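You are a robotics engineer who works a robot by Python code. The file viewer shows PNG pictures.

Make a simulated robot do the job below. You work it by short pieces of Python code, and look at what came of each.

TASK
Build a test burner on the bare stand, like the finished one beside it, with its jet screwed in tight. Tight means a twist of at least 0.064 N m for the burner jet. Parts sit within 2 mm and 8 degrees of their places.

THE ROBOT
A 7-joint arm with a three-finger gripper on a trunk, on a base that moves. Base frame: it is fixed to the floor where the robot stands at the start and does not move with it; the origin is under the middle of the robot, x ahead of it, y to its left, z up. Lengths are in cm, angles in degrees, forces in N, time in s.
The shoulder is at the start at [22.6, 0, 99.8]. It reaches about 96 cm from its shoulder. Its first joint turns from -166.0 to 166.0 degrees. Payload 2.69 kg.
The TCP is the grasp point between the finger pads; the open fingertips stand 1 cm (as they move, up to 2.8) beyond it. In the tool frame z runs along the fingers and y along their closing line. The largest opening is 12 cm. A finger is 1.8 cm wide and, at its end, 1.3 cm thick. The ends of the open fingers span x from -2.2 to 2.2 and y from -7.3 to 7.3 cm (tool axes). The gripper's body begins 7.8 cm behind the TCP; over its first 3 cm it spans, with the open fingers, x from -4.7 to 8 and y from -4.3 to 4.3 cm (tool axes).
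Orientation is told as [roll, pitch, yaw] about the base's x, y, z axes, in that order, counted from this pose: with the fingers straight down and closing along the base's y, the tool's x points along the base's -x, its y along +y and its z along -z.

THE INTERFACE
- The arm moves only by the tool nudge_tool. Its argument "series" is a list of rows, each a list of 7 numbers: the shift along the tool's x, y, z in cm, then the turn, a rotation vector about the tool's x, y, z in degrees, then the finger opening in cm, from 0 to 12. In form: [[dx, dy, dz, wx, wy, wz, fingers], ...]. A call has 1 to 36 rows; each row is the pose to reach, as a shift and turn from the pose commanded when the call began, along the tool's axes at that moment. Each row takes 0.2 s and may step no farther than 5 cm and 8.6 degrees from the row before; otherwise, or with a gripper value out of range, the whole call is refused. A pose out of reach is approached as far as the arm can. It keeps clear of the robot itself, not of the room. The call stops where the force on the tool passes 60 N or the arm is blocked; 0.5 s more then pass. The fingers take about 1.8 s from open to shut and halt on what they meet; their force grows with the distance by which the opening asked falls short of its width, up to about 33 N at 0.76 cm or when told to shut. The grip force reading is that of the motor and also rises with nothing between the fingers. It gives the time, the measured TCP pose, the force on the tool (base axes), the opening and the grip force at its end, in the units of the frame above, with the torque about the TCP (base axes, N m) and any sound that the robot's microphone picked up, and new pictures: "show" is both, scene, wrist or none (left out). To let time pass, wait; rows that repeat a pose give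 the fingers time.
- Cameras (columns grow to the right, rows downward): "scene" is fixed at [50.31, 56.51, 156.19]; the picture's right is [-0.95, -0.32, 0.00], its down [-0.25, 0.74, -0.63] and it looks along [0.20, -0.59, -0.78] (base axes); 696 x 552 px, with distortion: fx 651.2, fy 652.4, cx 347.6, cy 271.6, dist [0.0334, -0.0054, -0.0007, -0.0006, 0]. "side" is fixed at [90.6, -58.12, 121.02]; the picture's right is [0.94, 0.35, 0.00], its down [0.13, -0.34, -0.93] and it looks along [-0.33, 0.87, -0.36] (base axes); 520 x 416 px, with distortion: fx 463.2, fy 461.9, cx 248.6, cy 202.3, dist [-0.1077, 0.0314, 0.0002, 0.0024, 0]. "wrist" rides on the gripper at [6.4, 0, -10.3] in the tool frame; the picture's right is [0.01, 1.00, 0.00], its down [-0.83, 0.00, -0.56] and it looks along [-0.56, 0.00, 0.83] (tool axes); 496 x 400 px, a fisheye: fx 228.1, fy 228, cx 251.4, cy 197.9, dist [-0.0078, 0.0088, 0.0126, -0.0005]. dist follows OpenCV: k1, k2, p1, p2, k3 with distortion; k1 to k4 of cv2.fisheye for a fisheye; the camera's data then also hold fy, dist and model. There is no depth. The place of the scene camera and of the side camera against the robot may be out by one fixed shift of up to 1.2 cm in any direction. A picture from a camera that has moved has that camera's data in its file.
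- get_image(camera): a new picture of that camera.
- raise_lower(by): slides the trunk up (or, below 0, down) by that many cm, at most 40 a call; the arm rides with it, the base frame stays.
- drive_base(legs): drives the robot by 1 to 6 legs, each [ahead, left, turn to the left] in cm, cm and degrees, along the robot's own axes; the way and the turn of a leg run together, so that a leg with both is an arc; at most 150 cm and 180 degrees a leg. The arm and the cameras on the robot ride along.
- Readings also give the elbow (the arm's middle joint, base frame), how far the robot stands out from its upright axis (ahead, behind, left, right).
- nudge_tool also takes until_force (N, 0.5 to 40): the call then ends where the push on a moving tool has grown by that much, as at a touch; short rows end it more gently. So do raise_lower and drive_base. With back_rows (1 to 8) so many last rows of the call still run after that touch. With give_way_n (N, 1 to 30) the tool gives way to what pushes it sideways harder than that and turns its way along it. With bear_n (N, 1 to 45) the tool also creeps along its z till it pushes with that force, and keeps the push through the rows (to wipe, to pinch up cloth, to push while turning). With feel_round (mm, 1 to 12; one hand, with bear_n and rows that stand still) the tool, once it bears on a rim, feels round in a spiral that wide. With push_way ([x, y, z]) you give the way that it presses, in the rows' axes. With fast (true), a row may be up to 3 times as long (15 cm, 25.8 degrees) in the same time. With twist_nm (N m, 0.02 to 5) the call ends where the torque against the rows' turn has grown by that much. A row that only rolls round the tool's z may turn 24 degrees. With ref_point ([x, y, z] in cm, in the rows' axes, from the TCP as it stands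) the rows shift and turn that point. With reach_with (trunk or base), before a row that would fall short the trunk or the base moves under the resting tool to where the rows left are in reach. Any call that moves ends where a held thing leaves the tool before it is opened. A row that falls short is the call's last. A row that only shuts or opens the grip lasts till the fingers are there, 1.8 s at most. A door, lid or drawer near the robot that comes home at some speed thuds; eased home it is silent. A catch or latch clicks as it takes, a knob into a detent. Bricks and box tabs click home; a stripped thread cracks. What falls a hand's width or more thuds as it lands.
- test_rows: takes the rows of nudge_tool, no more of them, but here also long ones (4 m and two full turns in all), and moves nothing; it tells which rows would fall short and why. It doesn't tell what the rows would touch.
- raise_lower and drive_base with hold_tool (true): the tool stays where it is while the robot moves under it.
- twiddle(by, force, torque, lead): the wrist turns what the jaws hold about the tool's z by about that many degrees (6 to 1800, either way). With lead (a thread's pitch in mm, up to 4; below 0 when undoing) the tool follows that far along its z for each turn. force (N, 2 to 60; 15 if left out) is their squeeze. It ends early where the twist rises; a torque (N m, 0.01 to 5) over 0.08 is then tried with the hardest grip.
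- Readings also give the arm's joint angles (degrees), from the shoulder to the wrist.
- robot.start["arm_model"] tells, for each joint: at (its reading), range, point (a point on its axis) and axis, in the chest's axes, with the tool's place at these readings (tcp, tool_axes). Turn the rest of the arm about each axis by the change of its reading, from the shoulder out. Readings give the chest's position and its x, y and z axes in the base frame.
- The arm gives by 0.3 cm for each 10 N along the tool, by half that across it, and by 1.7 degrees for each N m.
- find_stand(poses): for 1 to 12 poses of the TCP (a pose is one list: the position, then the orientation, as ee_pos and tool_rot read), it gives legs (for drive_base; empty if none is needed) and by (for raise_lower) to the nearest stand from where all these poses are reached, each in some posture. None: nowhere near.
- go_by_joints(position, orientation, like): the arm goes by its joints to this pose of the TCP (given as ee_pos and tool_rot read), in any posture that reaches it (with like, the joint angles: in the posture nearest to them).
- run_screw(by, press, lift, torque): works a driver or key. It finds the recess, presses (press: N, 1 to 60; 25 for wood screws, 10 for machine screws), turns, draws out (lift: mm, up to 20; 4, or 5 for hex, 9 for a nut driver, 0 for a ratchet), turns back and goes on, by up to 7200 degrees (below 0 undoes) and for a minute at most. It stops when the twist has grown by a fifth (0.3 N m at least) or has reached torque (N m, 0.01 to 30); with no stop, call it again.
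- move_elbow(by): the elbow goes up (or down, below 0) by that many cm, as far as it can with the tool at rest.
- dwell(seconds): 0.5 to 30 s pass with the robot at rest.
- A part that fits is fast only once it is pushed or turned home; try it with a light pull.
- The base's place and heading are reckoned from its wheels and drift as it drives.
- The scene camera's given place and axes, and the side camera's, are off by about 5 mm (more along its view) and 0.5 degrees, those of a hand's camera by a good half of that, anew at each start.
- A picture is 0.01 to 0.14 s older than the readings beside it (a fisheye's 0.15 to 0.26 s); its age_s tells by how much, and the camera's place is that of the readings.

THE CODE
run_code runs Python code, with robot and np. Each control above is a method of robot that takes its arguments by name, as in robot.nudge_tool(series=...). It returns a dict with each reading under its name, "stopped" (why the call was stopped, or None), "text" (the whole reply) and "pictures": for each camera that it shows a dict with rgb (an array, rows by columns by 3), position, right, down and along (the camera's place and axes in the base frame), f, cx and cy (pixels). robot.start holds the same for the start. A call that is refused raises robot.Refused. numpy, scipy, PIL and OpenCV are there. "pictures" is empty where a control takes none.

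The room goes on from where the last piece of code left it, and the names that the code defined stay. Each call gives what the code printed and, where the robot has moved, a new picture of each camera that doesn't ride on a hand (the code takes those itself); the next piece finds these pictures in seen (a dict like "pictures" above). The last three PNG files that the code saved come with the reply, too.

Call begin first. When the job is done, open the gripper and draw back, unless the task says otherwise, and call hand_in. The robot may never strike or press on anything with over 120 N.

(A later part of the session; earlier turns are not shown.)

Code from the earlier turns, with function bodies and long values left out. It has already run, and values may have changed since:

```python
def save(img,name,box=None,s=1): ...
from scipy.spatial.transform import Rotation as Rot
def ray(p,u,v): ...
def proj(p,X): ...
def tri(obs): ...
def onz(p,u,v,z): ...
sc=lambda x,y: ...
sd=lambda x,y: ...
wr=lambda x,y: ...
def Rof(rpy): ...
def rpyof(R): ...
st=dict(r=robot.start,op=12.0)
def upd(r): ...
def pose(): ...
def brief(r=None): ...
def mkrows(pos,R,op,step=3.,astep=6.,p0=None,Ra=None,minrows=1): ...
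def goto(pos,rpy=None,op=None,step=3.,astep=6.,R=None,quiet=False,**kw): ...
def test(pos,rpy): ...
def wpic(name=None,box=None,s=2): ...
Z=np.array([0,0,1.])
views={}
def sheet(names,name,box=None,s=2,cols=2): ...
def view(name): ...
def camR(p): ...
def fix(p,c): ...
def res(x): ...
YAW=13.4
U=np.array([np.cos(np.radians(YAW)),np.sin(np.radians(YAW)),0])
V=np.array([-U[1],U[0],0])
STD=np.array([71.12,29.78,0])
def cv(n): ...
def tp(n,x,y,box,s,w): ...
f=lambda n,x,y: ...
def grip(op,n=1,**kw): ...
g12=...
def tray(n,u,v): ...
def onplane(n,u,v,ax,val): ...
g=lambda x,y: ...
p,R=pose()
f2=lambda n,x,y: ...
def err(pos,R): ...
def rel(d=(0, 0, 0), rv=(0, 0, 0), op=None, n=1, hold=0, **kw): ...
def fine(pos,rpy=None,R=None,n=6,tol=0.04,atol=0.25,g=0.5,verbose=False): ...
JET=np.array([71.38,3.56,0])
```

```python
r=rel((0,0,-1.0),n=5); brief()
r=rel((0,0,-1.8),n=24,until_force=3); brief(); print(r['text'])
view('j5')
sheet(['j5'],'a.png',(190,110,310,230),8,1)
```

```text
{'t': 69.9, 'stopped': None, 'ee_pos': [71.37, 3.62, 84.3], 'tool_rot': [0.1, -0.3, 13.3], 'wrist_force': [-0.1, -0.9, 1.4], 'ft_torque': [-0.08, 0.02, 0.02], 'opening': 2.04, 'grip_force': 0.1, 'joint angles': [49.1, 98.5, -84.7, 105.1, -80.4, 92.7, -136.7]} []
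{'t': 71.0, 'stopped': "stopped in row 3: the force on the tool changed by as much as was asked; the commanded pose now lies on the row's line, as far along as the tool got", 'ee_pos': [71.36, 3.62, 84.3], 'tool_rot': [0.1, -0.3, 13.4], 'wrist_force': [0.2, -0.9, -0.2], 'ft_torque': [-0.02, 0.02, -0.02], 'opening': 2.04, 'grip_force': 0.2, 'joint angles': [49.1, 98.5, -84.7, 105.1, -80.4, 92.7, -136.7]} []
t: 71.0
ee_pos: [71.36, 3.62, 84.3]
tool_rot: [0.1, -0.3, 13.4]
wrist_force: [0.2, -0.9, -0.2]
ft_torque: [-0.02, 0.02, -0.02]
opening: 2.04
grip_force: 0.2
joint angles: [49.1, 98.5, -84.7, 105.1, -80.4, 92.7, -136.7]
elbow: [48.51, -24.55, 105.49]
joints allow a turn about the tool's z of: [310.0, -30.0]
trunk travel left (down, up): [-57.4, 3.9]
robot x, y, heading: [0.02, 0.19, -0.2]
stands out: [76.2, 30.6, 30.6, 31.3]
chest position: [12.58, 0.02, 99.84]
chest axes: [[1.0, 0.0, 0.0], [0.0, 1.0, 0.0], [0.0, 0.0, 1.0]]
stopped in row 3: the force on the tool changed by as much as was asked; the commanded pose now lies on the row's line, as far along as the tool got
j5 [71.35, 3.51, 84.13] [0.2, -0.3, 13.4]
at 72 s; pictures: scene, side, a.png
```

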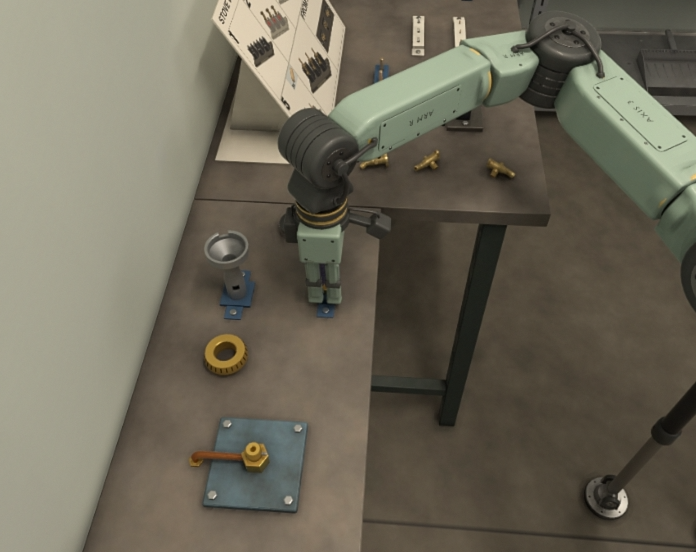

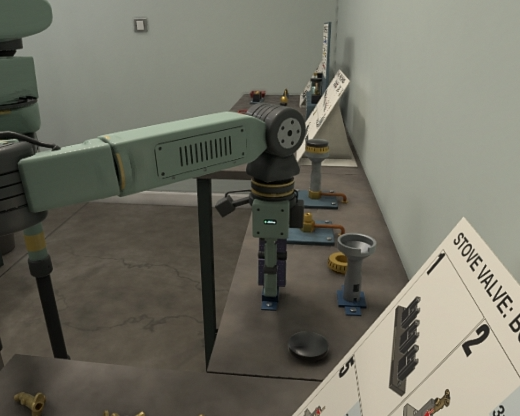

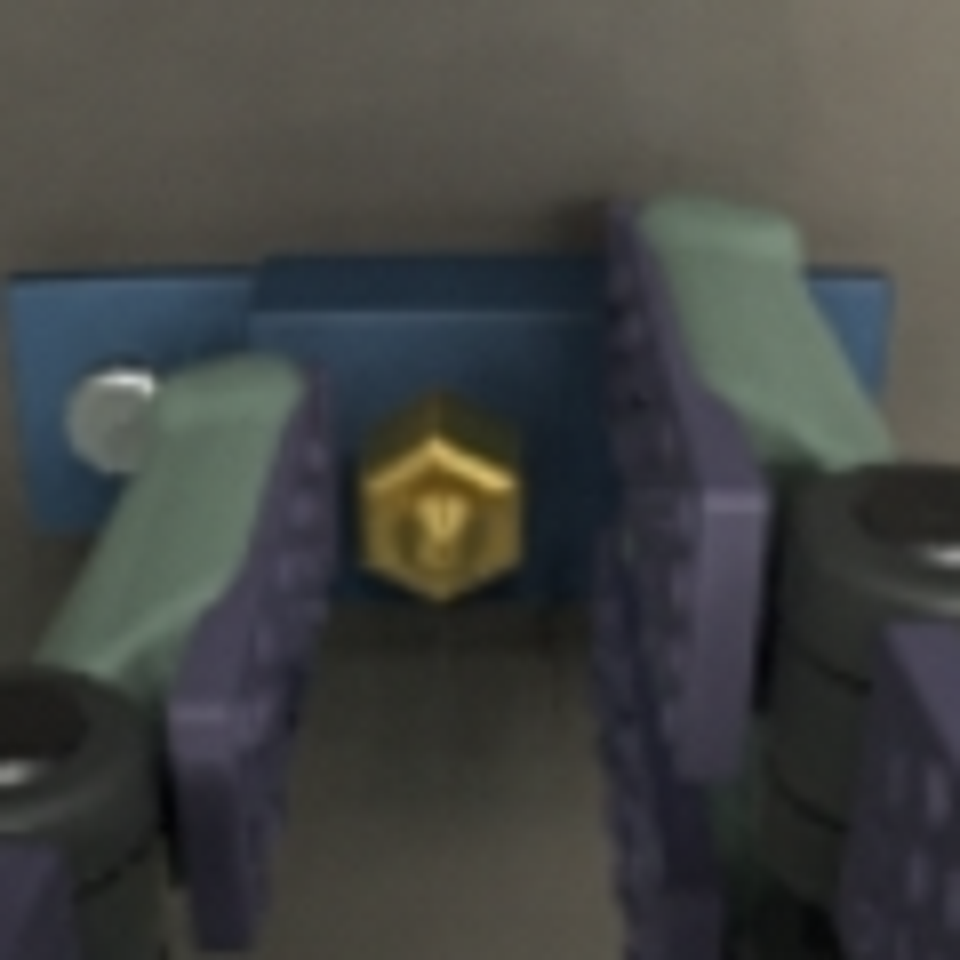

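```python
for n,p in views.items():
    print(n,(p['R'].T@(p['position']-p['tcp'])).round(2),(p['R'].T@p['along']).round(4),(p['R'].T@p['right']).round(4))
r=upd(robot.dwell(seconds=1.5)); brief()
for n,uv,box,s,w_ in [('j3',(440,385),(190,110),8,(960,960)),('j4',(453,447),(190,110),8,(960,960)),('j5',(442,520),(190,110),8,(960,960))]:
    print(n,onz(*tp(n,*uv,box,s,w_),82.23))
```

```text
s_hi [  6.22   0.2  -10.39] [-5.562e-01  2.000e-04  8.311e-01] [0.002  1.     0.0011]
s0 [  6.41   0.22 -10.44] [-0.5578  0.003   0.83  ] [5.8e-03 1.0e+00 3.0e-04]
s-25 [  6.43  -0.02 -10.26] [-0.5554  0.0042  0.8316] [ 6.5e-03  1.0e+00 -8.0e-04]
s-65 [  6.57  -0.09 -10.24] [-0.5546  0.0041  0.8321] [ 0.0052  1.     -0.0014]
s-105 [  6.68  -0.04 -10.28] [-0.5564  0.0027  0.8309] [ 3.5e-03  1.0e+00 -9.0e-04]
c0 [  6.61  -0.04 -10.17] [-0.5569  0.0018  0.8305] [4.4e-03 1.0e+00 9.0e-04]
c1 [  6.47  -0.26 -10.34] [-0.5563  0.0025  0.8309] [ 3.200e-03  9.999e-01 -8.000e-04]
c2 [  6.55   0.1  -10.25] [-0.555   0.0053  0.8318] [ 0.0047  0.9999 -0.0032]
c3 [  6.37   0.12 -10.46] [-0.5546  0.0032  0.8322] [ 0.0039  1.     -0.0013]
c4 [  6.53   0.17 -10.28] [-0.5574  0.0035  0.8302] [ 0.0045  1.     -0.0011]
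c5 [  6.44   0.12 -10.41] [-0.5561  0.0024  0.8312] [0.0061 1.     0.0013]
j_hi [  6.42   0.16 -10.21] [-0.5519  0.0033  0.834 ] [6.200e-03 9.999e-01 3.000e-04]
j0 [  6.32   0.27 -10.41] [-0.5586  0.0027  0.8294] [5.1e-03 1.0e+00 2.0e-04]
j1 [  6.59   0.13 -10.37] [-5.566e-01 -3.000e-04  8.308e-01] [0.002  1.     0.0017]
j2 [  6.55   0.03 -10.26] [-0.5541  0.0026  0.8324] [4.8e-03 1.0e+00 2.0e-04]
k0 [  6.4    0.23 -10.24] [-0.5552  0.0045  0.8318] [ 0.0064  1.     -0.0011]
g24 [  6.26   0.08 -10.52] [-0.5555  0.0052  0.8316] [ 0.0073  1.     -0.0012]
g12 [  6.26   0.08 -10.52] [-0.5555  0.0052  0.8316] [ 0.0073  1.     -0.0012]
j3 [  6.44   0.14 -10.19] [-0.5554  0.0046  0.8317] [ 7.5e-03  1.0e+00 -4.0e-04]
j4 [  6.45   0.16 -10.36] [-0.5536  0.0028  0.8328] [ 3.5e-03  1.0e+00 -9.0e-04]
j5 [  6.25   0.18 -10.45] [-5.539e-01  8.000e-04  8.325e-01] [2.5e-03 1.0e+00 8.0e-04]
{'t': 73.0, 'stopped': None, 'ee_pos': [71.26, 3.47, 84.21], 'tool_rot': [0.1, -0.3, 13.4], 'wrist_force': [0.1, 0.0, -0.9], 'ft_torque': [-0.02, 0.03, 0.0], 'opening': 2.04, 'grip_force': 0.0, 'joint angles': [49.1, 98.5, -84.7, 105.0, -80.4, 92.7, -136.8]} [('mean force', [0.24, 0.05, -0.07])]
j3 [71.33  3.62 82.23]
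j4 [71.4   3.59 82.23]
j5 [71.66  3.53 82.23]
at 73 s; pictures: scene, side
```

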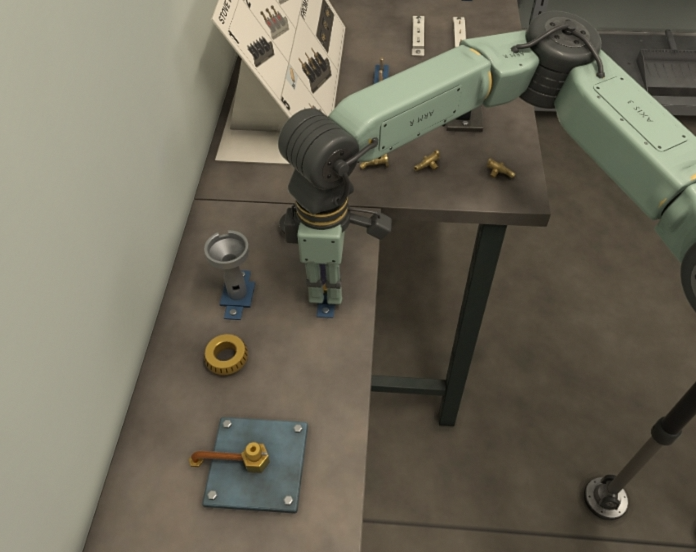

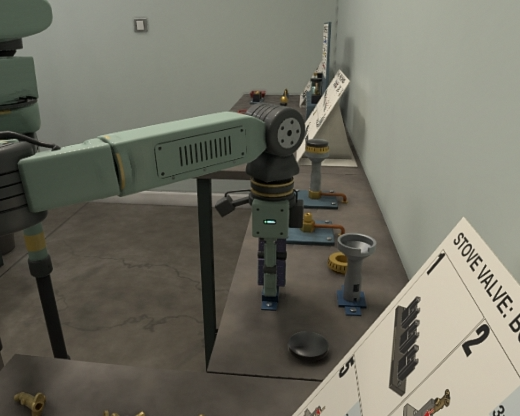

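```python
AM=robot.start['arm_model']
def fk(r):
    q=np.array(r['joint angles']);Rr=np.eye(3);t=np.zeros(3)
    for i in range(7):
        a=np.array(AM['axis'][i]);a/=np.linalg.norm(a);pt=np.array(AM['point'][i])
        Ri=Rot.from_rotvec(a*(q[i]-AM['at'][i]),degrees=True).as_matrix()
        t=t+Rr@(pt-Ri@pt);Rr=Rr@Ri
    return Rr@np.array(AM['tcp'])+t+np.array([12.6,0,99.78]),Rr@np.array(AM['tool_axes']).T
LOG=[]
def upd(r):
    st['r']=r; LOG.append({k:v for k,v in r.items() if k!='pictures'}); return r
def trel(d=(0,0,0),w=(0,0,0),op=None,n=1,hold=0,**kw):
    if op is None: op=st['op']
    st['op']=op
    rows=[[*map(float,np.array(d)*k/n),*map(float,np.array(w)*k/n),float(op)] for k in range(1,n+1)]
    rows+=[rows[-1]]*hold
    return upd(robot.nudge_tool(series=rows,**kw))
def view(name):
    r=upd(robot.dwell(seconds=0.5))
    p=wpic(); p['tcp'],p['R']=pose(); p['fk']=fk(r); views[name]=p
    print(name,r['ee_pos'],r['tool_rot'],'fk',p['fk'][0].round(2),rpyof(p['fk'][1]).round(2),r['joint angles'],r['chest position'],r.get('mean force')); return p
view('r_lo')
trel((0,0,-2.2),n=3); view('r0')
for i in range(1,5):
    trel(w=(0,0,60),n=5); view('r%d'%i)
trel(w=(0,0,-240),n=16); view('r5')
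sheet(['r%d'%i for i in range(6)],'a.png',(215,130,275,190),8,3)
```

```text
r_lo [71.26, 3.47, 84.21] [0.1, -0.3, 13.4] fk [71.28  3.53 84.27] [ 0.11 -0.11 13.34] [49.1, 98.5, -84.7, 105.0, -80.4, 92.7, -136.8] [12.58, 0.02, 99.84] [-0.11, -0.27, -0.38]
r0 [71.33, 3.57, 86.37] [0.1, -0.3, 13.4] fk [71.31  3.61 86.41] [ 0.17 -0.16 13.38] [48.9, 100.0, -82.8, 104.1, -78.5, 94.2, -137.1] [12.58, 0.02, 99.84] [0.17, 0.12, 0.18]
r1 [71.24, 3.51, 86.37] [0.3, 0.0, -46.8] fk [71.31  3.51 86.46] [  0.3   -0.   -46.74] [49.5, 104.2, -85.9, 104.2, -75.3, 90.1, -78.0] [12.58, 0.02, 99.84] [0.2, 0.18, 0.15]
r2 [71.28, 3.63, 86.48] [0.2, 0.3, -106.7] fk [71.32  3.55 86.58] [   0.21    0.33 -106.91] [49.7, 109.5, -89.8, 104.2, -71.1, 85.1, -19.3] [12.58, 0.02, 99.84] [0.14, 0.26, 0.35]
r3 [71.27, 3.47, 86.44] [-0.1, 0.3, -166.8] fk [71.27  3.56 86.43] [  -0.19    0.29 -166.72] [49.7, 109.0, -89.6, 104.3, -71.5, 85.4, 40.7] [12.58, 0.02, 99.85] [-0.06, -0.13, 0.22]
r4 [71.27, 3.5, 86.38] [-0.2, -0.1, 133.3] fk [71.27  3.53 86.45] [-1.5000e-01 -1.2000e-01  1.3326e+02] [49.6, 108.7, -89.4, 104.1, -71.6, 85.9, 100.7] [12.62, -0.1, 99.86] [-0.06, 0.04, -0.1]
r5 [71.27, 3.61, 86.33] [0.3, -0.1, 13.4] fk [71.31  3.58 86.52] [ 0.3 -0.1 13.3] [48.3, 95.9, -79.5, 104.0, -81.5, 98.4, -136.4] [12.62, -0.04, 99.6] [0.14, 0.01, -0.1]
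at 87 s; pictures: scene, side, a.png
```

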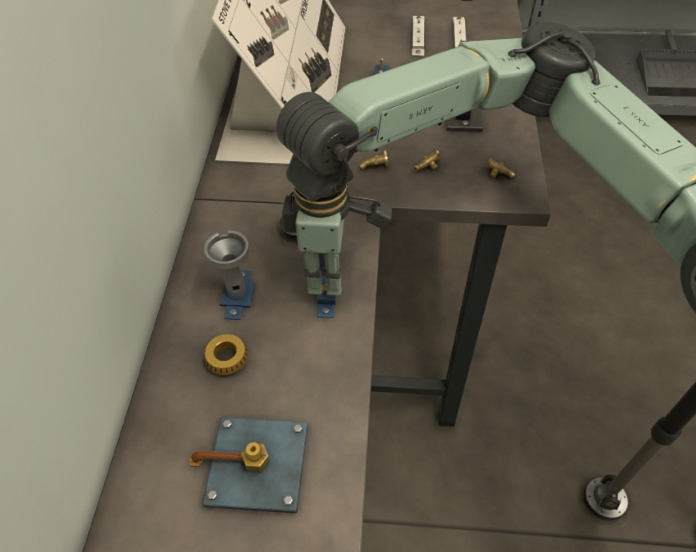

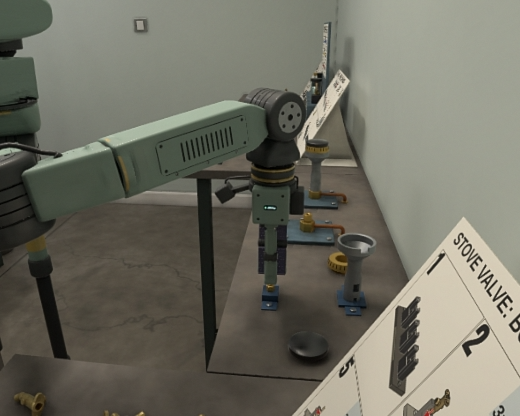

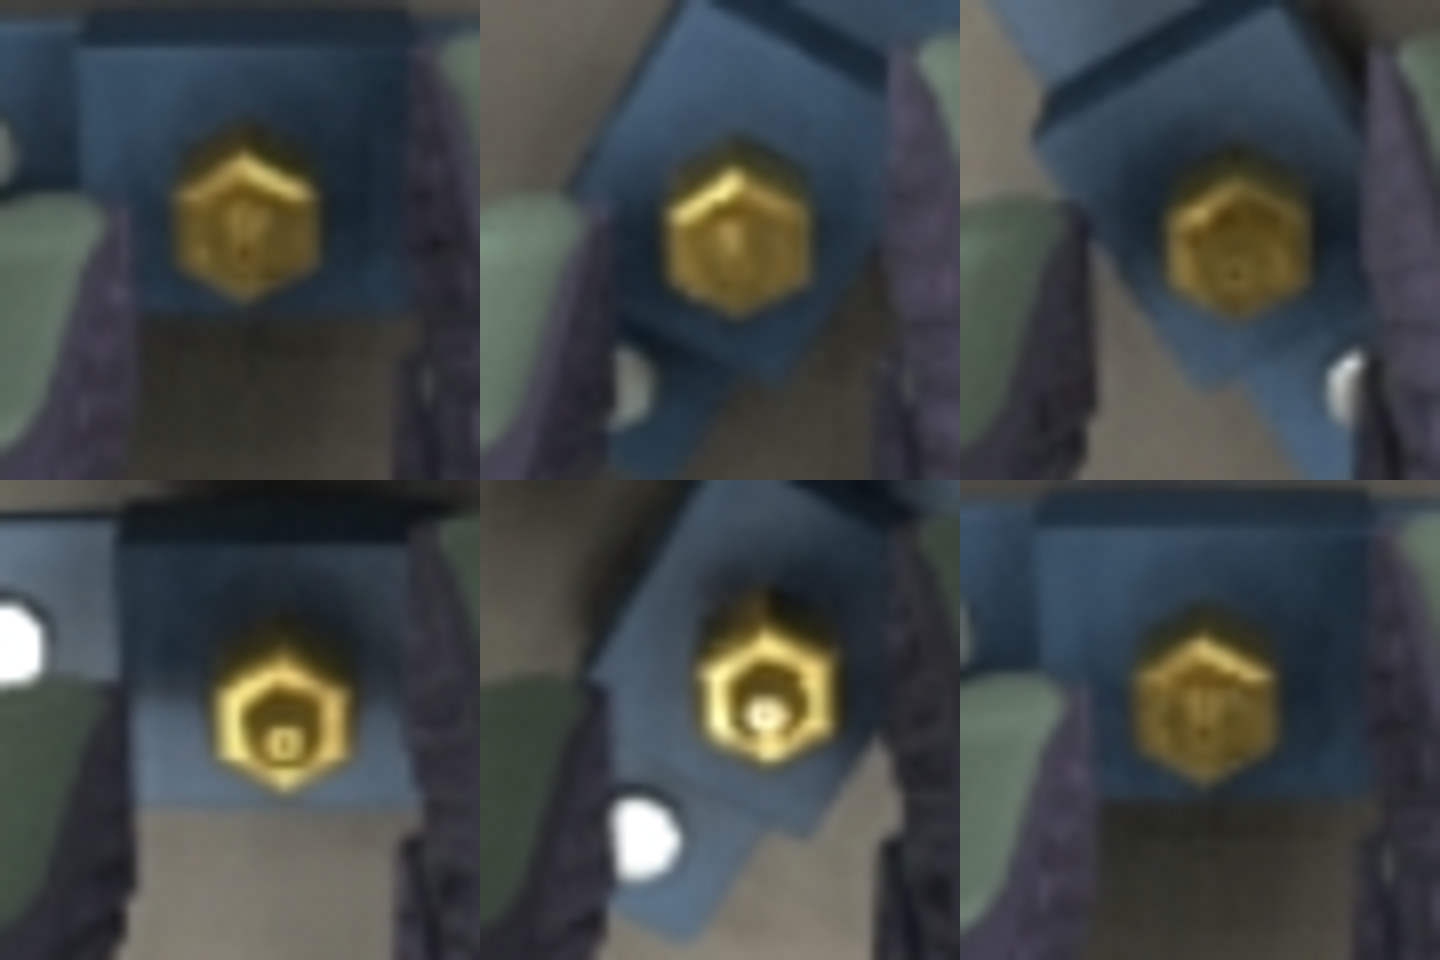

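```python
def pose():
    r=st['r'];p1,R1=np.array(r['ee_pos'],float),Rof(r['tool_rot']);p2,R2=fk(r)
    return 0.3*p1+0.7*p2,Rot.from_matrix([R1,R2]).mean([0.3,0.7]).as_matrix()
def brief(r=None):
    r=r or st['r'];p,R=fk(r)
    print('t',r['t'],r['stopped'],'ee',r['ee_pos'],r['tool_rot'],'fk',p.round(2),np.round(rpyof(R),1).tolist(),'F',r['wrist_force'],r.get('mean force'),'T',r['ft_torque'],'op',r['opening'],r['grip_force'],'j7',r['joint angles'][6],[(k,r[k]) for k in r if 'sound' in k or 'heard' in k])
np.set_printoptions(suppress=True)
e,a=err(pose()[0],Rof((0,0,YAW)));print(a)
rel(-0.17*V-0.03*U,a*0.8,hold=2); view('r6')
r=rel((0,0,-1.6),n=4,hold=2); brief()
r=rel((0,0,-1.8),n=30,until_force=4); brief()
view('r7')
sheet(['r6','r7'],'a.png',(215,130,275,200),8,2)
```

```text
[-0.31243296  0.0316047   0.0677608 ]
r6 [71.21, 3.36, 86.28] [0.3, -0.1, 13.4] fk [71.28  3.36 86.51] [ 0.27 -0.1  13.3 ] [48.6, 95.9, -79.5, 104.1, -81.5, 98.4, -136.6] [12.62, -0.04, 99.6] [0.3, -0.16, 0.03]
t 89.3 None ee [71.34, 3.36, 84.85] [0.3, -0.1, 13.4] fk [71.3   3.4  84.96] [0.2, -0.1, 13.4] F [-0.7, -0.1, 0.6] [0.1, -0.17, -0.39] T [0.01, 0.01, -0.02] op 2.04 0.1 j7 -136.5 []
t 92.7 stopped in row 14: the force on the tool changed by as much as was asked; the commanded pose now lies on the row's line, as far along as the tool got ee [71.27, 3.37, 84.23] [0.2, -0.1, 13.4] fk [71.31  3.38 84.33] [0.2, -0.1, 13.3] F [-0.2, 0.0, -0.1] None T [-0.02, 0.0, -0.03] op 2.04 0.1 j7 -136.5 []
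r7 [71.27, 3.37, 84.23] [0.3, -0.1, 13.4] fk [71.31  3.38 84.33] [ 0.25 -0.1  13.34] [48.8, 94.4, -81.5, 104.9, -83.4, 96.8, -136.5] [12.62, -0.04, 99.6] [-0.1, 0.42, 0.36]
at 93 s; pictures: scene, side, a.png
```

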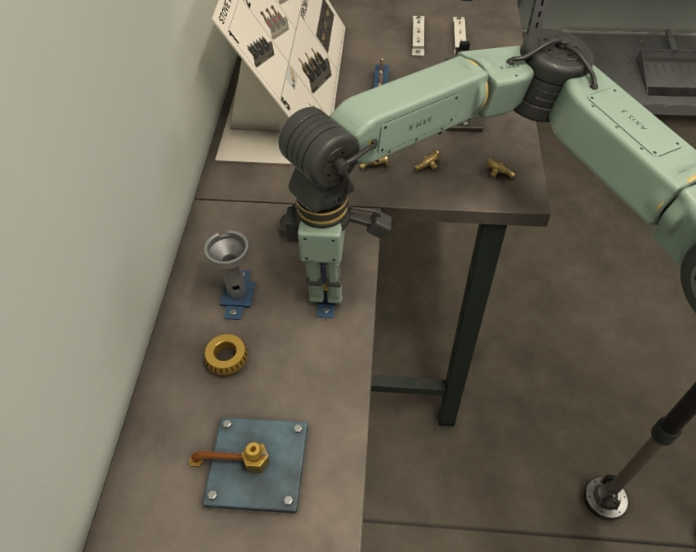

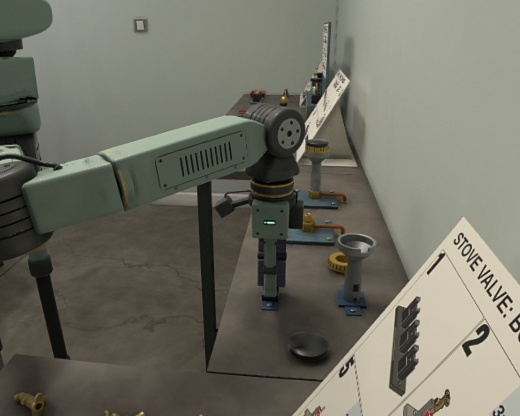

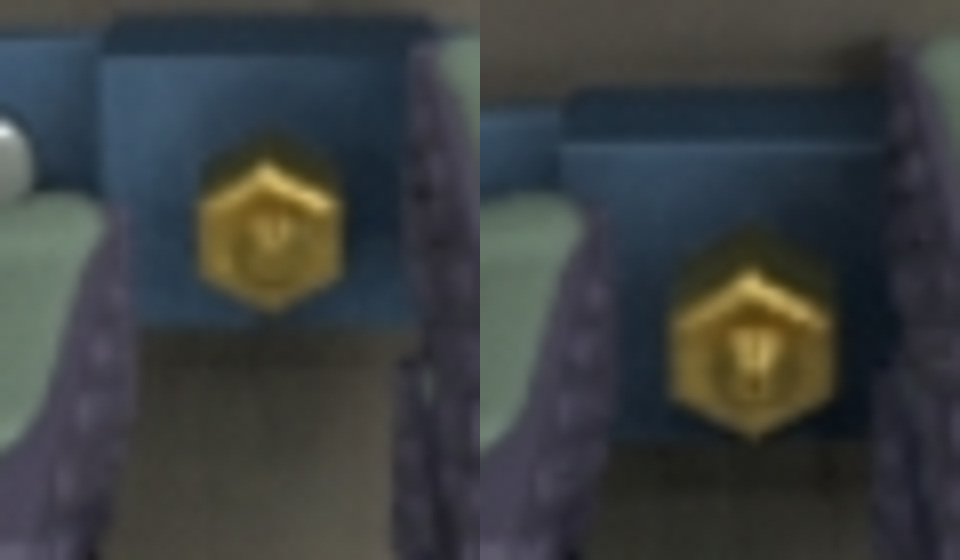

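```python
rel((0,0,0.2),hold=2); brief()
grip(1.5); grip(0.5,3); view('jg')
ZG=pose()[0][2]
r=rel((0,0,0.4),n=4,hold=2); brief()
r=rel((0,0,2.0),n=10,hold=2); brief()
view('jl')
sheet(['jg','jl'],'a.png',(205,120,285,210),8,2)
sd_=robot.get_image(camera='side')['pictures']['side'];save(sd_['rgb'],'b.png',(240,240,300,315),10)
```

```text
t 93.9 None ee [71.2, 3.36, 84.32] [0.3, -0.1, 13.4] fk [71.31  3.39 84.52] [0.3, -0.2, 13.4] F [-1.1, 0.0, -0.3] [-0.05, 0.31, -0.32] T [-0.01, 0.03, 0.02] op 2.04 0.1 j7 -136.5 []
t 94.5 None ee [71.2, 3.37, 84.32] [-0.3, -0.3, 13.3] fk [71.3   3.34 84.48] [-0.2, -0.2, 13.3] F [-0.7, 0.0, 0.1] [-0.17, -0.23, -0.07] T [0.01, 0.02, 0.0] op 1.44 0.0 j7 -136.3 []
t 95.7 None ee [71.2, 3.37, 84.31] [-0.3, -0.3, 13.3] fk [71.3   3.34 84.48] [-0.2, -0.2, 13.3] F [-0.6, -0.6, -0.4] [0.14, -0.27, -0.04] T [-0.03, -0.06, 0.02] op 1.05 19.3 j7 -136.3 []
jg [71.2, 3.37, 84.31] [-0.3, -0.3, 13.3] fk [71.3   3.34 84.48] [-0.24 -0.16 13.33] [48.7, 94.7, -81.5, 105.0, -83.5, 97.0, -136.3] [12.62, -0.04, 99.6] [-0.25, 0.49, -0.17]
t 97.5 None ee [71.37, 3.31, 84.9] [-0.3, -0.3, 13.3] fk [71.33  3.37 84.97] [-0.3, -0.2, 13.3] F [-0.1, 0.5, -0.2] [-0.46, -0.26, 0.3] T [-0.02, 0.01, 0.02] op 1.05 19.1 j7 -136.3 []
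t 100.0 None ee [71.3, 3.42, 86.76] [-0.3, -0.3, 13.3] fk [71.32  3.41 86.91] [-0.2, -0.1, 13.2] F [0.1, 0.6, -0.1] [0.26, -0.75, 0.07] T [-0.01, 0.01, 0.03] op 1.05 19.3 j7 -136.4 []
jl [71.3, 3.4, 86.76] [-0.3, -0.3, 13.3] fk [71.32  3.41 86.91] [-0.23 -0.12 13.25] [48.3, 96.5, -79.4, 103.9, -81.3, 98.7, -136.4] [12.62, -0.04, 99.6] [0.1, 0.25, 0.44]
at 101 s; pictures: scene, side, a.png, b.png
```

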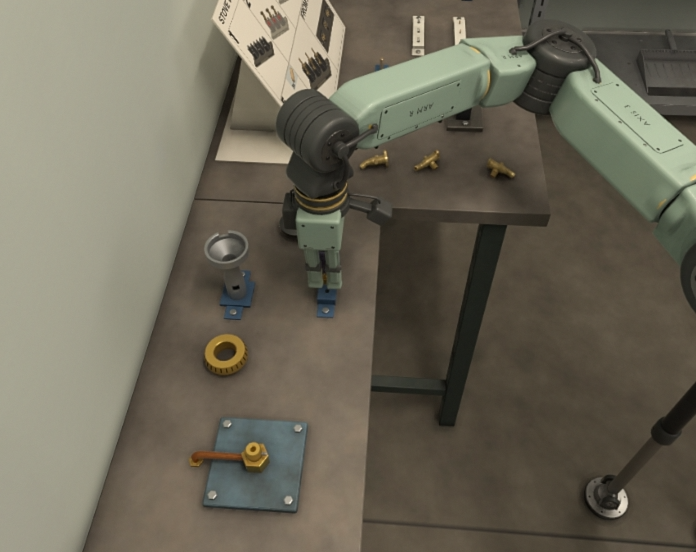

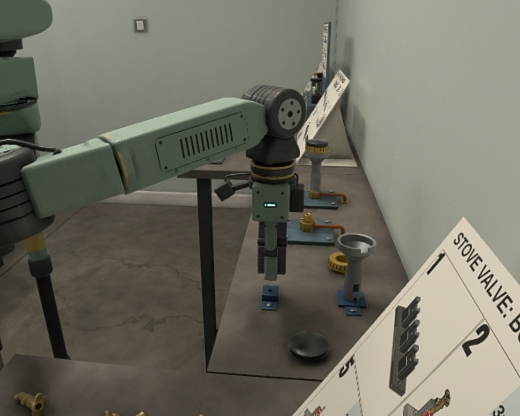

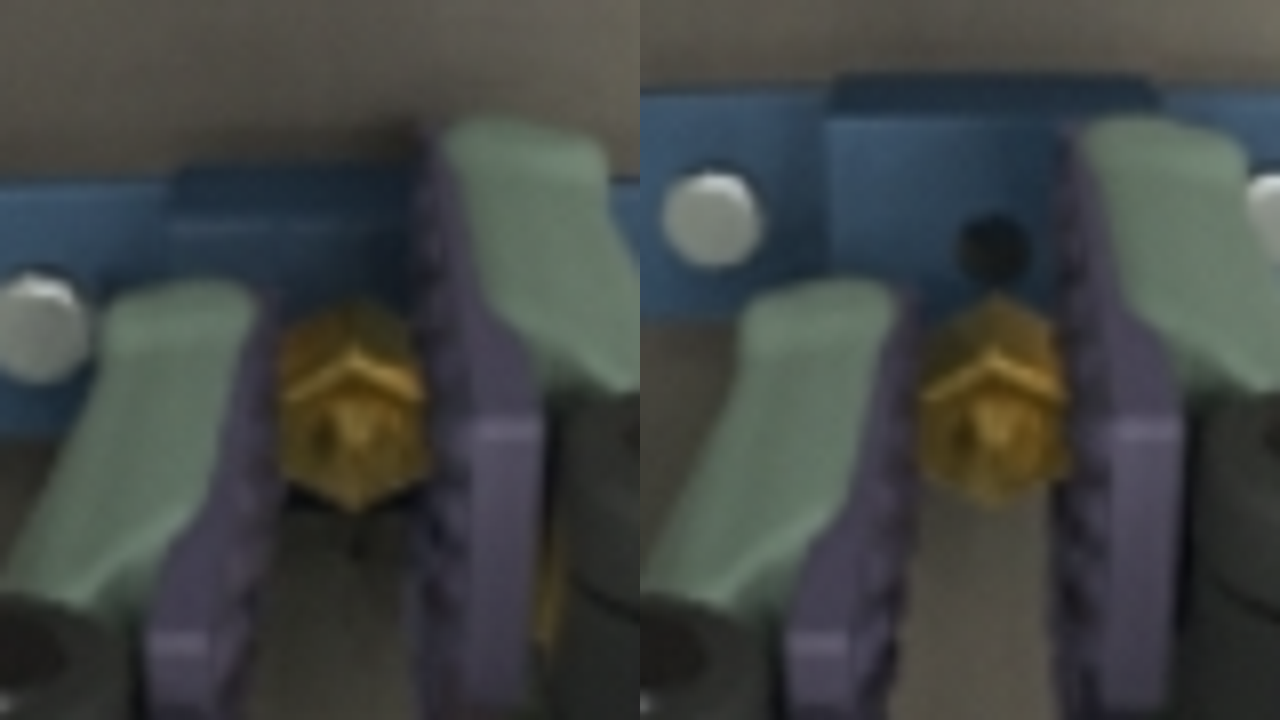

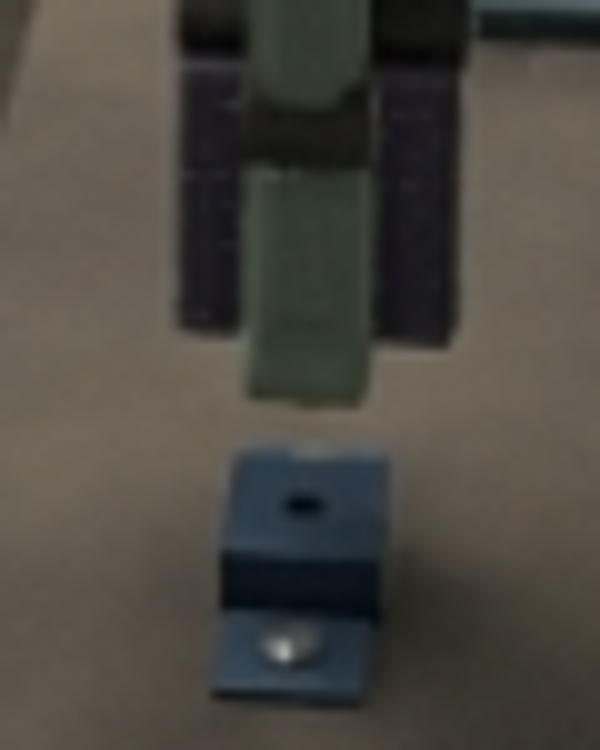

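```python
goto(JET+Z*92,(0,0,YAW),quiet=True)
goto(STD+Z*92,(0,0,YAW),quiet=True,step=2.5)
view('a_')
e,a=err(STD+Z*90.2,Rof((0,0,YAW)));rel(e,a,n=3,hold=2)
view('a0')
for i in range(1,4):
    trel(w=(0,0,90),n=8); view('a%d'%i)
    if i==1: sd_=robot.get_image(camera='side')['pictures']['side'];save(sd_['rgb'],'b.png',(280,175,340,250),12)
trel(w=(0,0,-270),n=20); view('a4')
sheet(['jl']+['a%d'%i for i in range(5)],'a.png',(220,125,280,190),8,3)
```

```text
a_ [70.9, 29.85, 91.77] [0.1, 0.2, 13.5] fk [70.94 29.88 91.82] [ 0.03  0.12 13.59] [10.9, 105.4, -84.2, 82.0, -75.3, 97.7, -120.7] [12.55, 0.01, 99.86] [-0.04, 0.19, 0.16]
a0 [71.15, 29.71, 90.4] [0.1, 0.2, 13.5] fk [71.12 29.66 90.23] [ 0.07  0.21 13.61] [11.4, 104.2, -85.1, 82.9, -76.2, 96.5, -120.7] [12.55, 0.01, 99.86] [-0.32, 0.23, -0.2]
a1 [71.14, 29.61, 90.47] [0.0, 0.0, -76.6] fk [71.14 29.68 90.75] [ -0.14   0.13 -76.53] [11.5, 111.2, -92.3, 82.6, -68.5, 90.5, -32.7] [12.58, 0.1, 99.49] [-0.07, -0.04, -0.1]
a2 [71.18, 29.73, 90.44] [-0.2, -0.2, -166.4] fk [71.19 29.71 90.53] [  -0.06   -0.2  -166.38] [11.4, 110.0, -91.3, 82.5, -69.8, 91.4, 57.5] [12.6, -0.01, 99.51] [0.28, -0.41, -0.29]
a3 [71.27, 29.59, 90.39] [0.1, 0.1, 103.5] fk [71.21 29.52 90.48] [  0.15   0.16 103.53] [11.5, 111.9, -93.5, 82.7, -67.8, 89.7, 146.9] [12.63, -0.01, 99.51] [-0.1, -0.09, -0.17]
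a4 [71.26, 29.6, 90.42] [0.0, 0.0, 13.3] fk [71.17 29.6  90.67] [ 0.07  0.   13.29] [10.9, 100.3, -80.1, 82.8, -80.8, 100.9, -119.6] [12.5, 0.06, 99.58] [-0.16, 0.22, -0.11]
at 119 s; pictures: scene, side, b.png, a.png
```

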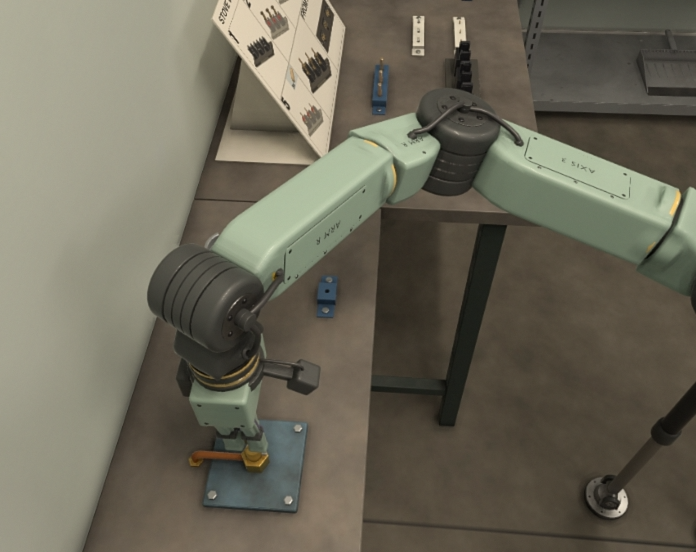

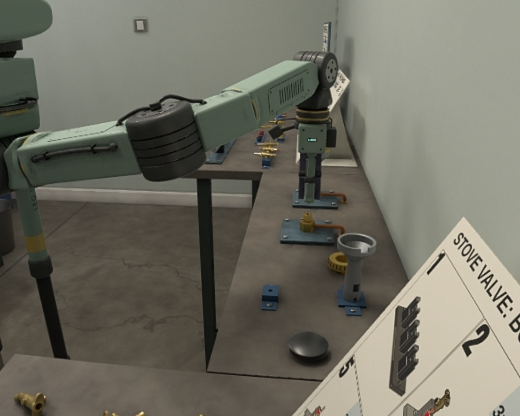

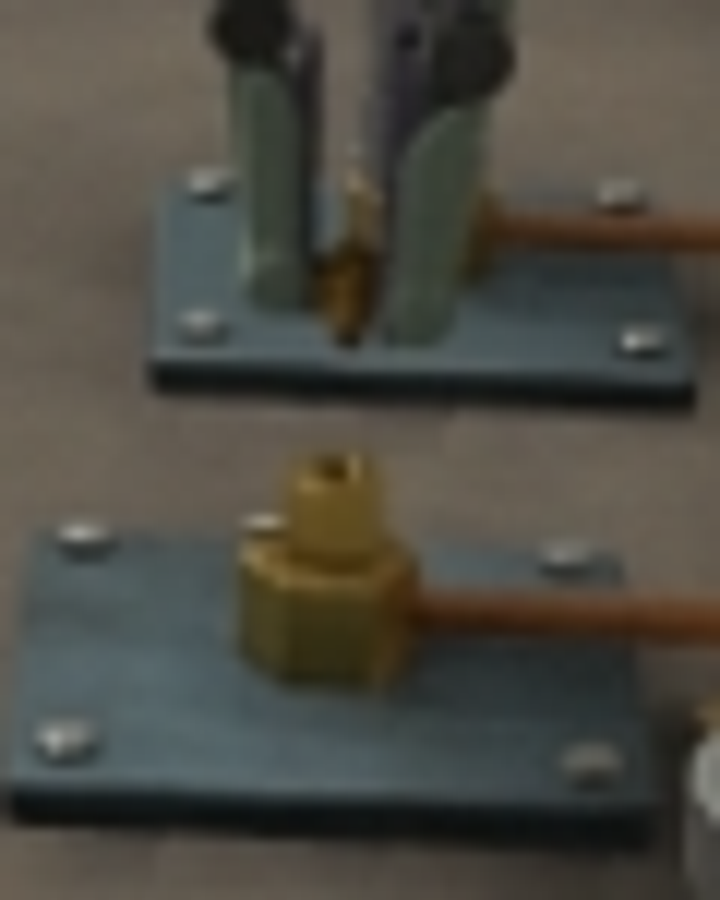

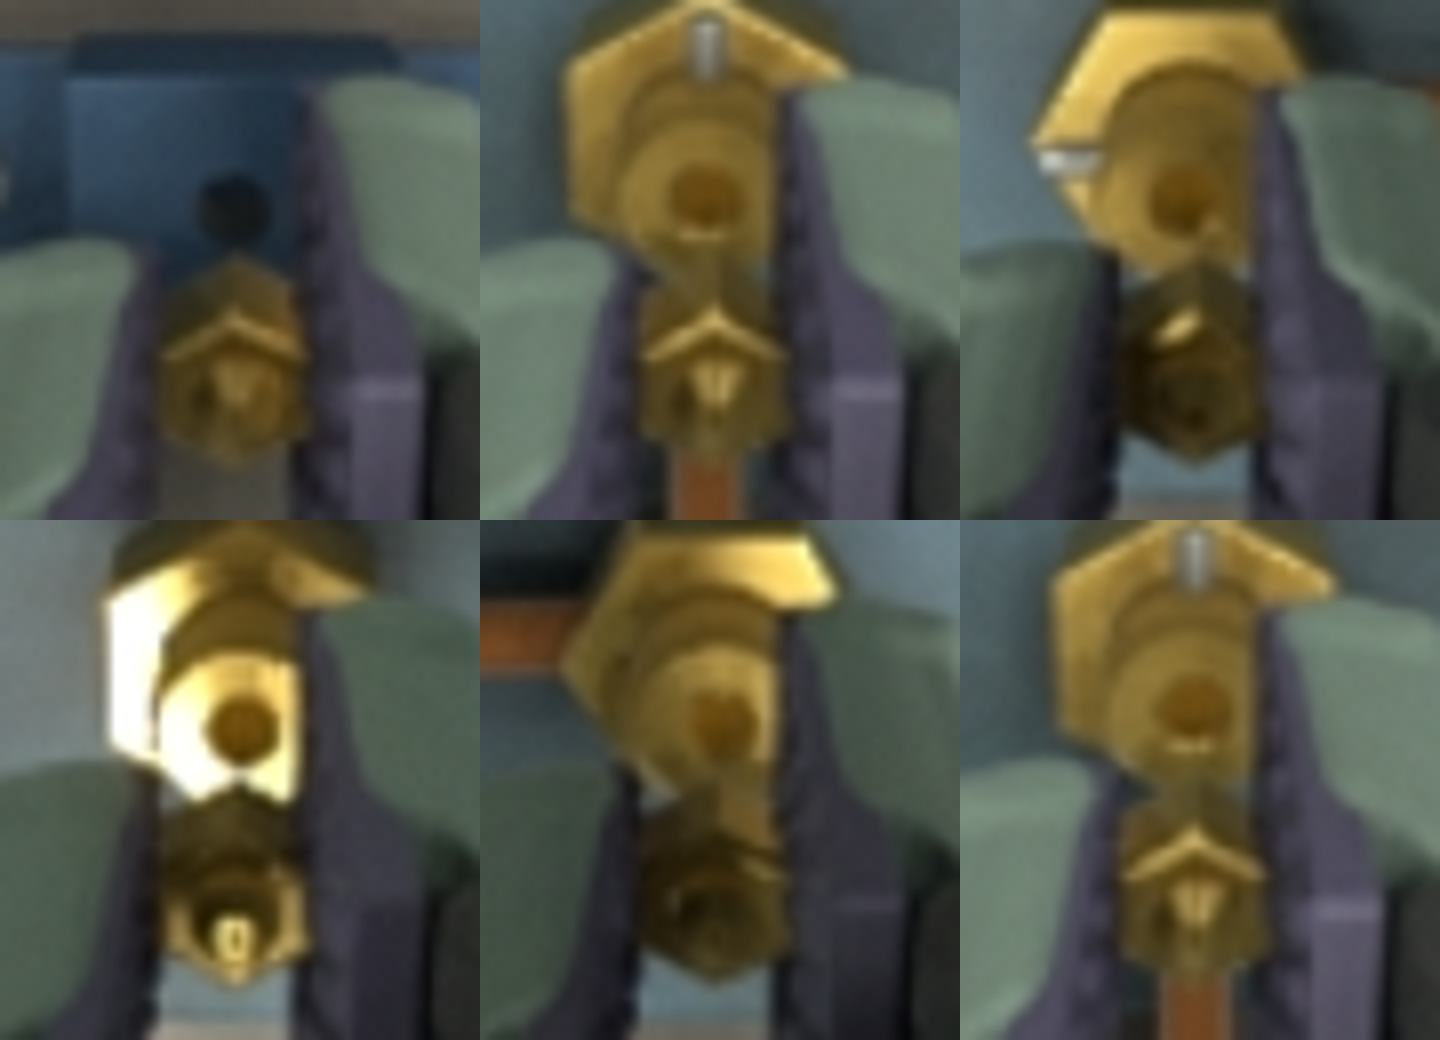

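```python
def fk(r):
    q=np.array(r['joint angles']);Rr=np.eye(3);t=np.zeros(3)
    for i in range(7):
        a=np.array(AM['axis'][i]);a/=np.linalg.norm(a);pt=np.array(AM['point'][i])
        Ri=Rot.from_rotvec(a*(q[i]-AM['at'][i]),degrees=True).as_matrix()
        t=t+Rr@(pt-Ri@pt);Rr=Rr@Ri
    dn,up=r['trunk travel left (down, up)']
    return Rr@np.array(AM['tcp'])+t+np.array([12.6,0,99.73+(3.8-up+(-57.5-dn)*-1*1)/2 if False else 99.73+((3.8-up)+(-57.5-dn))/2]),Rr@np.array(AM['tool_axes']).T
for r in LOG[-22::3]: print(r['trunk travel left (down, up)'],r['chest position'],r['ee_pos'],fk(r)[0].round(2))
rel(-0.08*U+Z*-1.2,n=4,hold=2); view('a5')
r=rel((0,0,-1.6),n=32,until_force=3); brief()
view('a6')
sheet(['a5','a6'],'a.png',(220,125,280,190),8,2)
```

```text
[-57.3, 4.0] [12.62, -0.04, 99.59] [71.27, 3.37, 84.23] [71.31  3.38 84.08]
[-57.3, 4.0] [12.62, -0.04, 99.6] [71.2, 3.37, 84.32] [71.3   3.34 84.23]
[-57.3, 4.0] [12.62, -0.04, 99.6] [71.37, 3.31, 84.9] [71.33  3.37 84.72]
[-57.3, 4.0] [12.56, 0.01, 99.85] [71.45, 3.54, 91.98] [71.49  3.55 91.69]
[-57.3, 4.0] [12.55, 0.01, 99.86] [71.16, 29.71, 90.38] [71.12 29.66 89.98]
[-57.3, 4.0] [12.58, 0.1, 99.49] [71.14, 29.61, 90.47] [71.14 29.68 90.5 ]
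[-57.3, 4.0] [12.63, -0.01, 99.51] [71.26, 29.58, 90.37] [71.13 29.59 90.21]
[-57.3, 4.0] [12.5, 0.06, 99.58] [71.26, 29.6, 90.42] [71.17 29.6  90.42]
a5 [71.04, 29.66, 89.15] [0.0, 0.0, 13.3] fk [71.02 29.59 89.2 ] [ 0.08 -0.08 13.31] [11.3, 99.4, -80.8, 84.0, -81.5, 99.9, -119.1] [12.5, 0.06, 99.58] [0.38, 0.31, -0.03]
t 125.6 stopped in row 23: the force on the tool changed by as much as was asked; the commanded pose now lies on the row's line, as far along as the tool got ee [71.14, 29.42, 88.03] [-0.1, -0.1, 13.4] fk [71.06 29.57 87.88] [-0.1, -0.0, 13.3] F [0.2, -2.4, 0.1] None T [-0.07, -0.01, 0.0] op 1.05 19.1 j7 -119.0 []
a6 [71.14, 29.42, 88.03] [-0.1, -0.1, 13.4] fk [71.11 29.49 87.88] [-0.13 -0.01 13.24] [11.5, 98.6, -81.7, 84.5, -82.2, 99.1, -119.0] [12.5, 0.05, 99.58] [0.36, -2.72, 0.57]
at 126 s; pictures: scene, side, a.png
```

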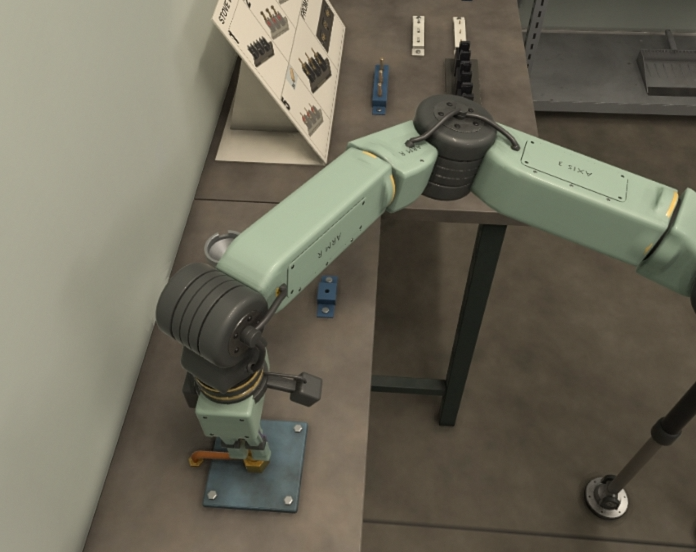

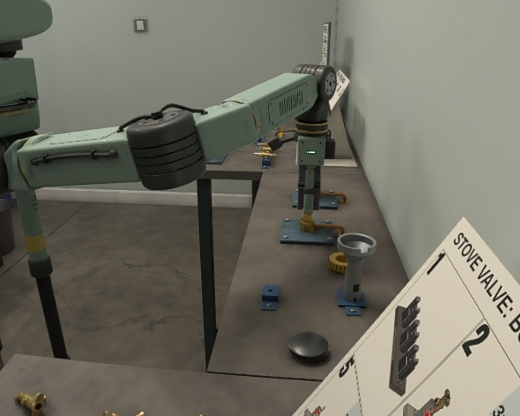

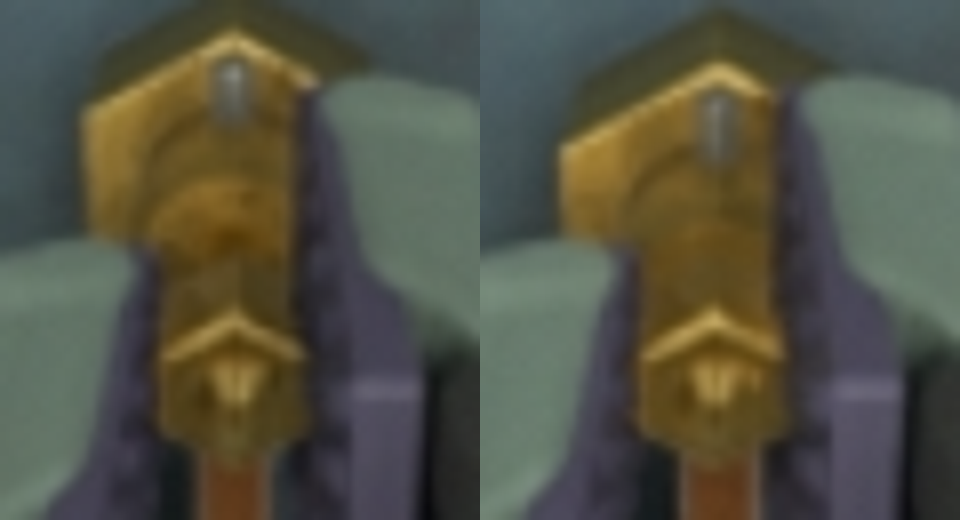

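```python
r=rel((0.005,-0.05,0),hold=4); brief()
r=rel((0,0,-0.8),n=20,until_force=3); brief()
view('a7')
sheet(['a6','a7'],'a.png',(220,125,280,190),8,2)
```

```text
t 127.1 None ee [71.14, 29.42, 88.03] [-0.1, -0.1, 13.4] fk [71.11 29.49 87.88] [-0.1, -0.0, 13.2] F [0.3, -3.4, 0.2] [0.6, -2.79, 0.22] T [-0.03, -0.04, 0.04] op 1.05 18.8 j7 -119.0 []
t 129.1 stopped in row 7: the force on the tool changed by as much as was asked; the commanded pose now lies on the row's line, as far along as the tool got ee [71.14, 29.41, 88.03] [0.0, -0.1, 13.4] fk [71.12 29.49 87.94] [0.0, -0.1, 13.3] F [0.0, -0.2, 0.5] None T [0.0, -0.04, 0.01] op 1.05 19.3 j7 -119.0 []
a7 [71.14, 29.41, 88.03] [0.2, -0.2, 13.3] fk [71.12 29.49 87.94] [ 0.03 -0.11 13.25] [11.6, 98.6, -81.6, 84.6, -82.2, 99.0, -119.0] [12.5, 0.06, 99.58] [0.35, -0.19, -0.03]
at 130 s; pictures: scene, side, a.png
```

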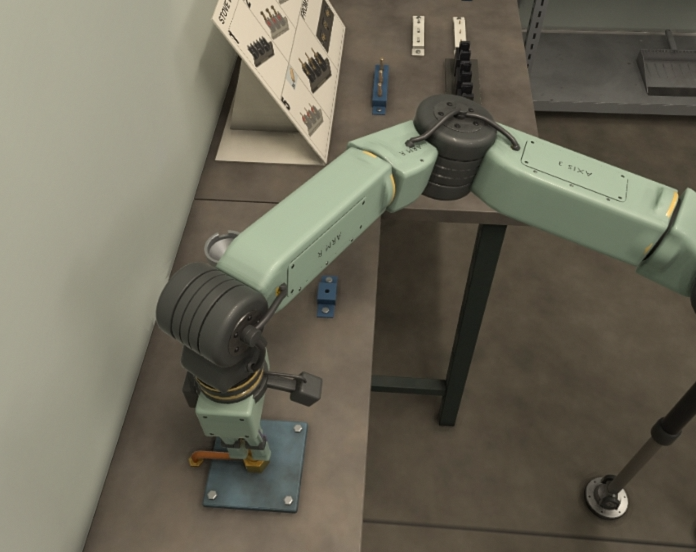

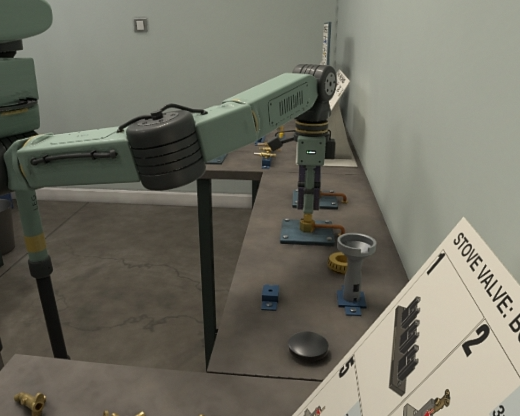

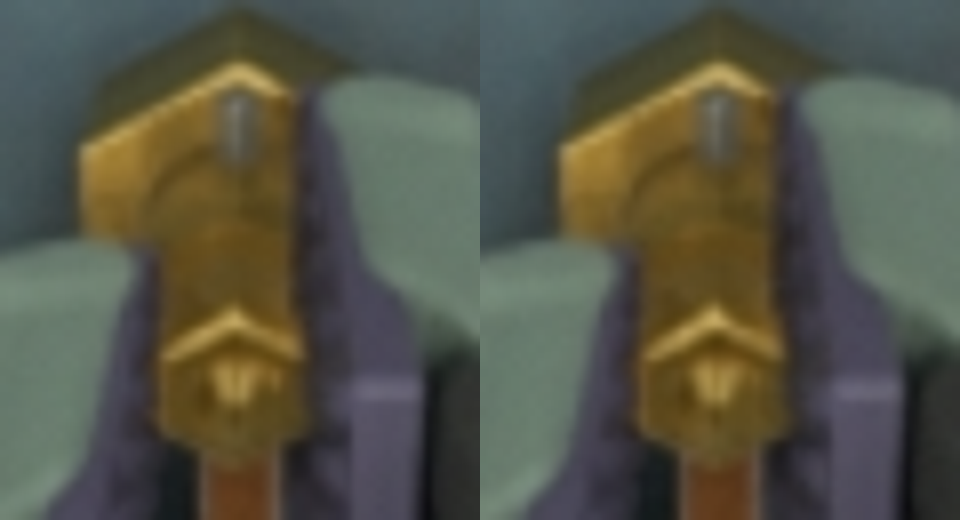

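```python
r=trel(n=4,bear_n=3); brief(); print(r['text'].split('\n')[-1])
for i in range(3):
    r=trel(w=(0,0,90),n=10,hold=2,bear_n=3,twist_nm=0.08); brief(); print(r['text'].split('\n')[-1])
    view('b%d'%i)
    if r['stopped']: break
sheet(['a7']+['b%d'%k for k in range(i+1)],'a.png',(220,125,280,190),8,2)
```

```text
t 130.5 None ee [71.14, 29.41, 88.03] [0.2, -0.2, 13.3] fk [71.11 29.54 87.87] [0.2, -0.1, 13.4] F [0.7, -0.3, 3.7] [0.22, -0.41, 2.59] T [-0.01, 0.0, -0.02] op 1.05 18.6 j7 -119.1 []
chest axes: [[1.0, 0.0, 0.0003], [0.0, 1.0, 0.0002], [-0.0003, -0.0002, 1.0]]
t 133.1 None ee [70.93, 29.63, 88.04] [0.0, 0.4, -76.6] fk [71.07 29.53 87.88] [0.0, 0.2, -76.6] F [-0.5, 1.7, 2.6] [-0.19, 1.62, 2.92] T [0.0, -0.02, 0.02] op 1.05 18.6 j7 -29.8 []
chest axes: [[1.0, 0.0001, 0.0002], [-0.0001, 1.0, -0.0001], [-0.0002, 0.0001, 1.0]]
b0 [70.93, 29.63, 88.04] [0.0, 0.4, -76.6] fk [71.07 29.53 87.88] [  0.03   0.23 -76.58] [12.1, 102.4, -85.8, 84.7, -77.9, 95.0, -29.8] [12.48, 0.07, 99.58] [-0.43, 2.21, 3.15]
t 136.2 None ee [71.03, 29.62, 87.85] [-0.2, 0.0, -166.6] fk [71.13 29.63 87.87] [-0.2, 0.0, -166.7] F [0.5, 2.6, 2.4] [-0.31, 2.21, 2.14] T [0.05, 0.02, 0.02] op 1.05 18.8 j7 58.8 []
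chest axes: [[1.0, 0.0, 0.0002], [0.0, 1.0, -0.0001], [-0.0002, 0.0001, 1.0]]
b1 [71.03, 29.62, 87.85] [-0.2, 0.0, -166.5] fk [71.13 29.63 87.87] [  -0.23    0.01 -166.68] [12.0, 107.8, -91.8, 84.4, -72.0, 89.8, 58.8] [12.49, 0.07, 99.58] [-0.22, 2.96, 2.41]
t 139.3 None ee [71.25, 29.55, 87.8] [-0.3, -0.3, 103.1] fk [71.19 29.58 87.79] [-0.2, -0.3, 103.1] F [2.3, 3.6, 2.1] [2.06, 3.92, 2.3] T [0.1, -0.06, 0.02] op 1.05 18.9 j7 146.2 []
chest axes: [[1.0, 0.0, 0.0001], [0.0, 1.0, -0.0002], [-0.0001, 0.0002, 1.0]]
b2 [71.25, 29.55, 87.8] [-0.3, -0.3, 103.1] fk [71.19 29.58 87.79] [ -0.2   -0.32 103.07] [11.3, 115.3, -100.5, 84.6, -63.6, 82.5, 146.2] [12.49, 0.07, 99.58] [1.5, 4.0, 2.46]
at 140 s; pictures: scene, side, a.png
```

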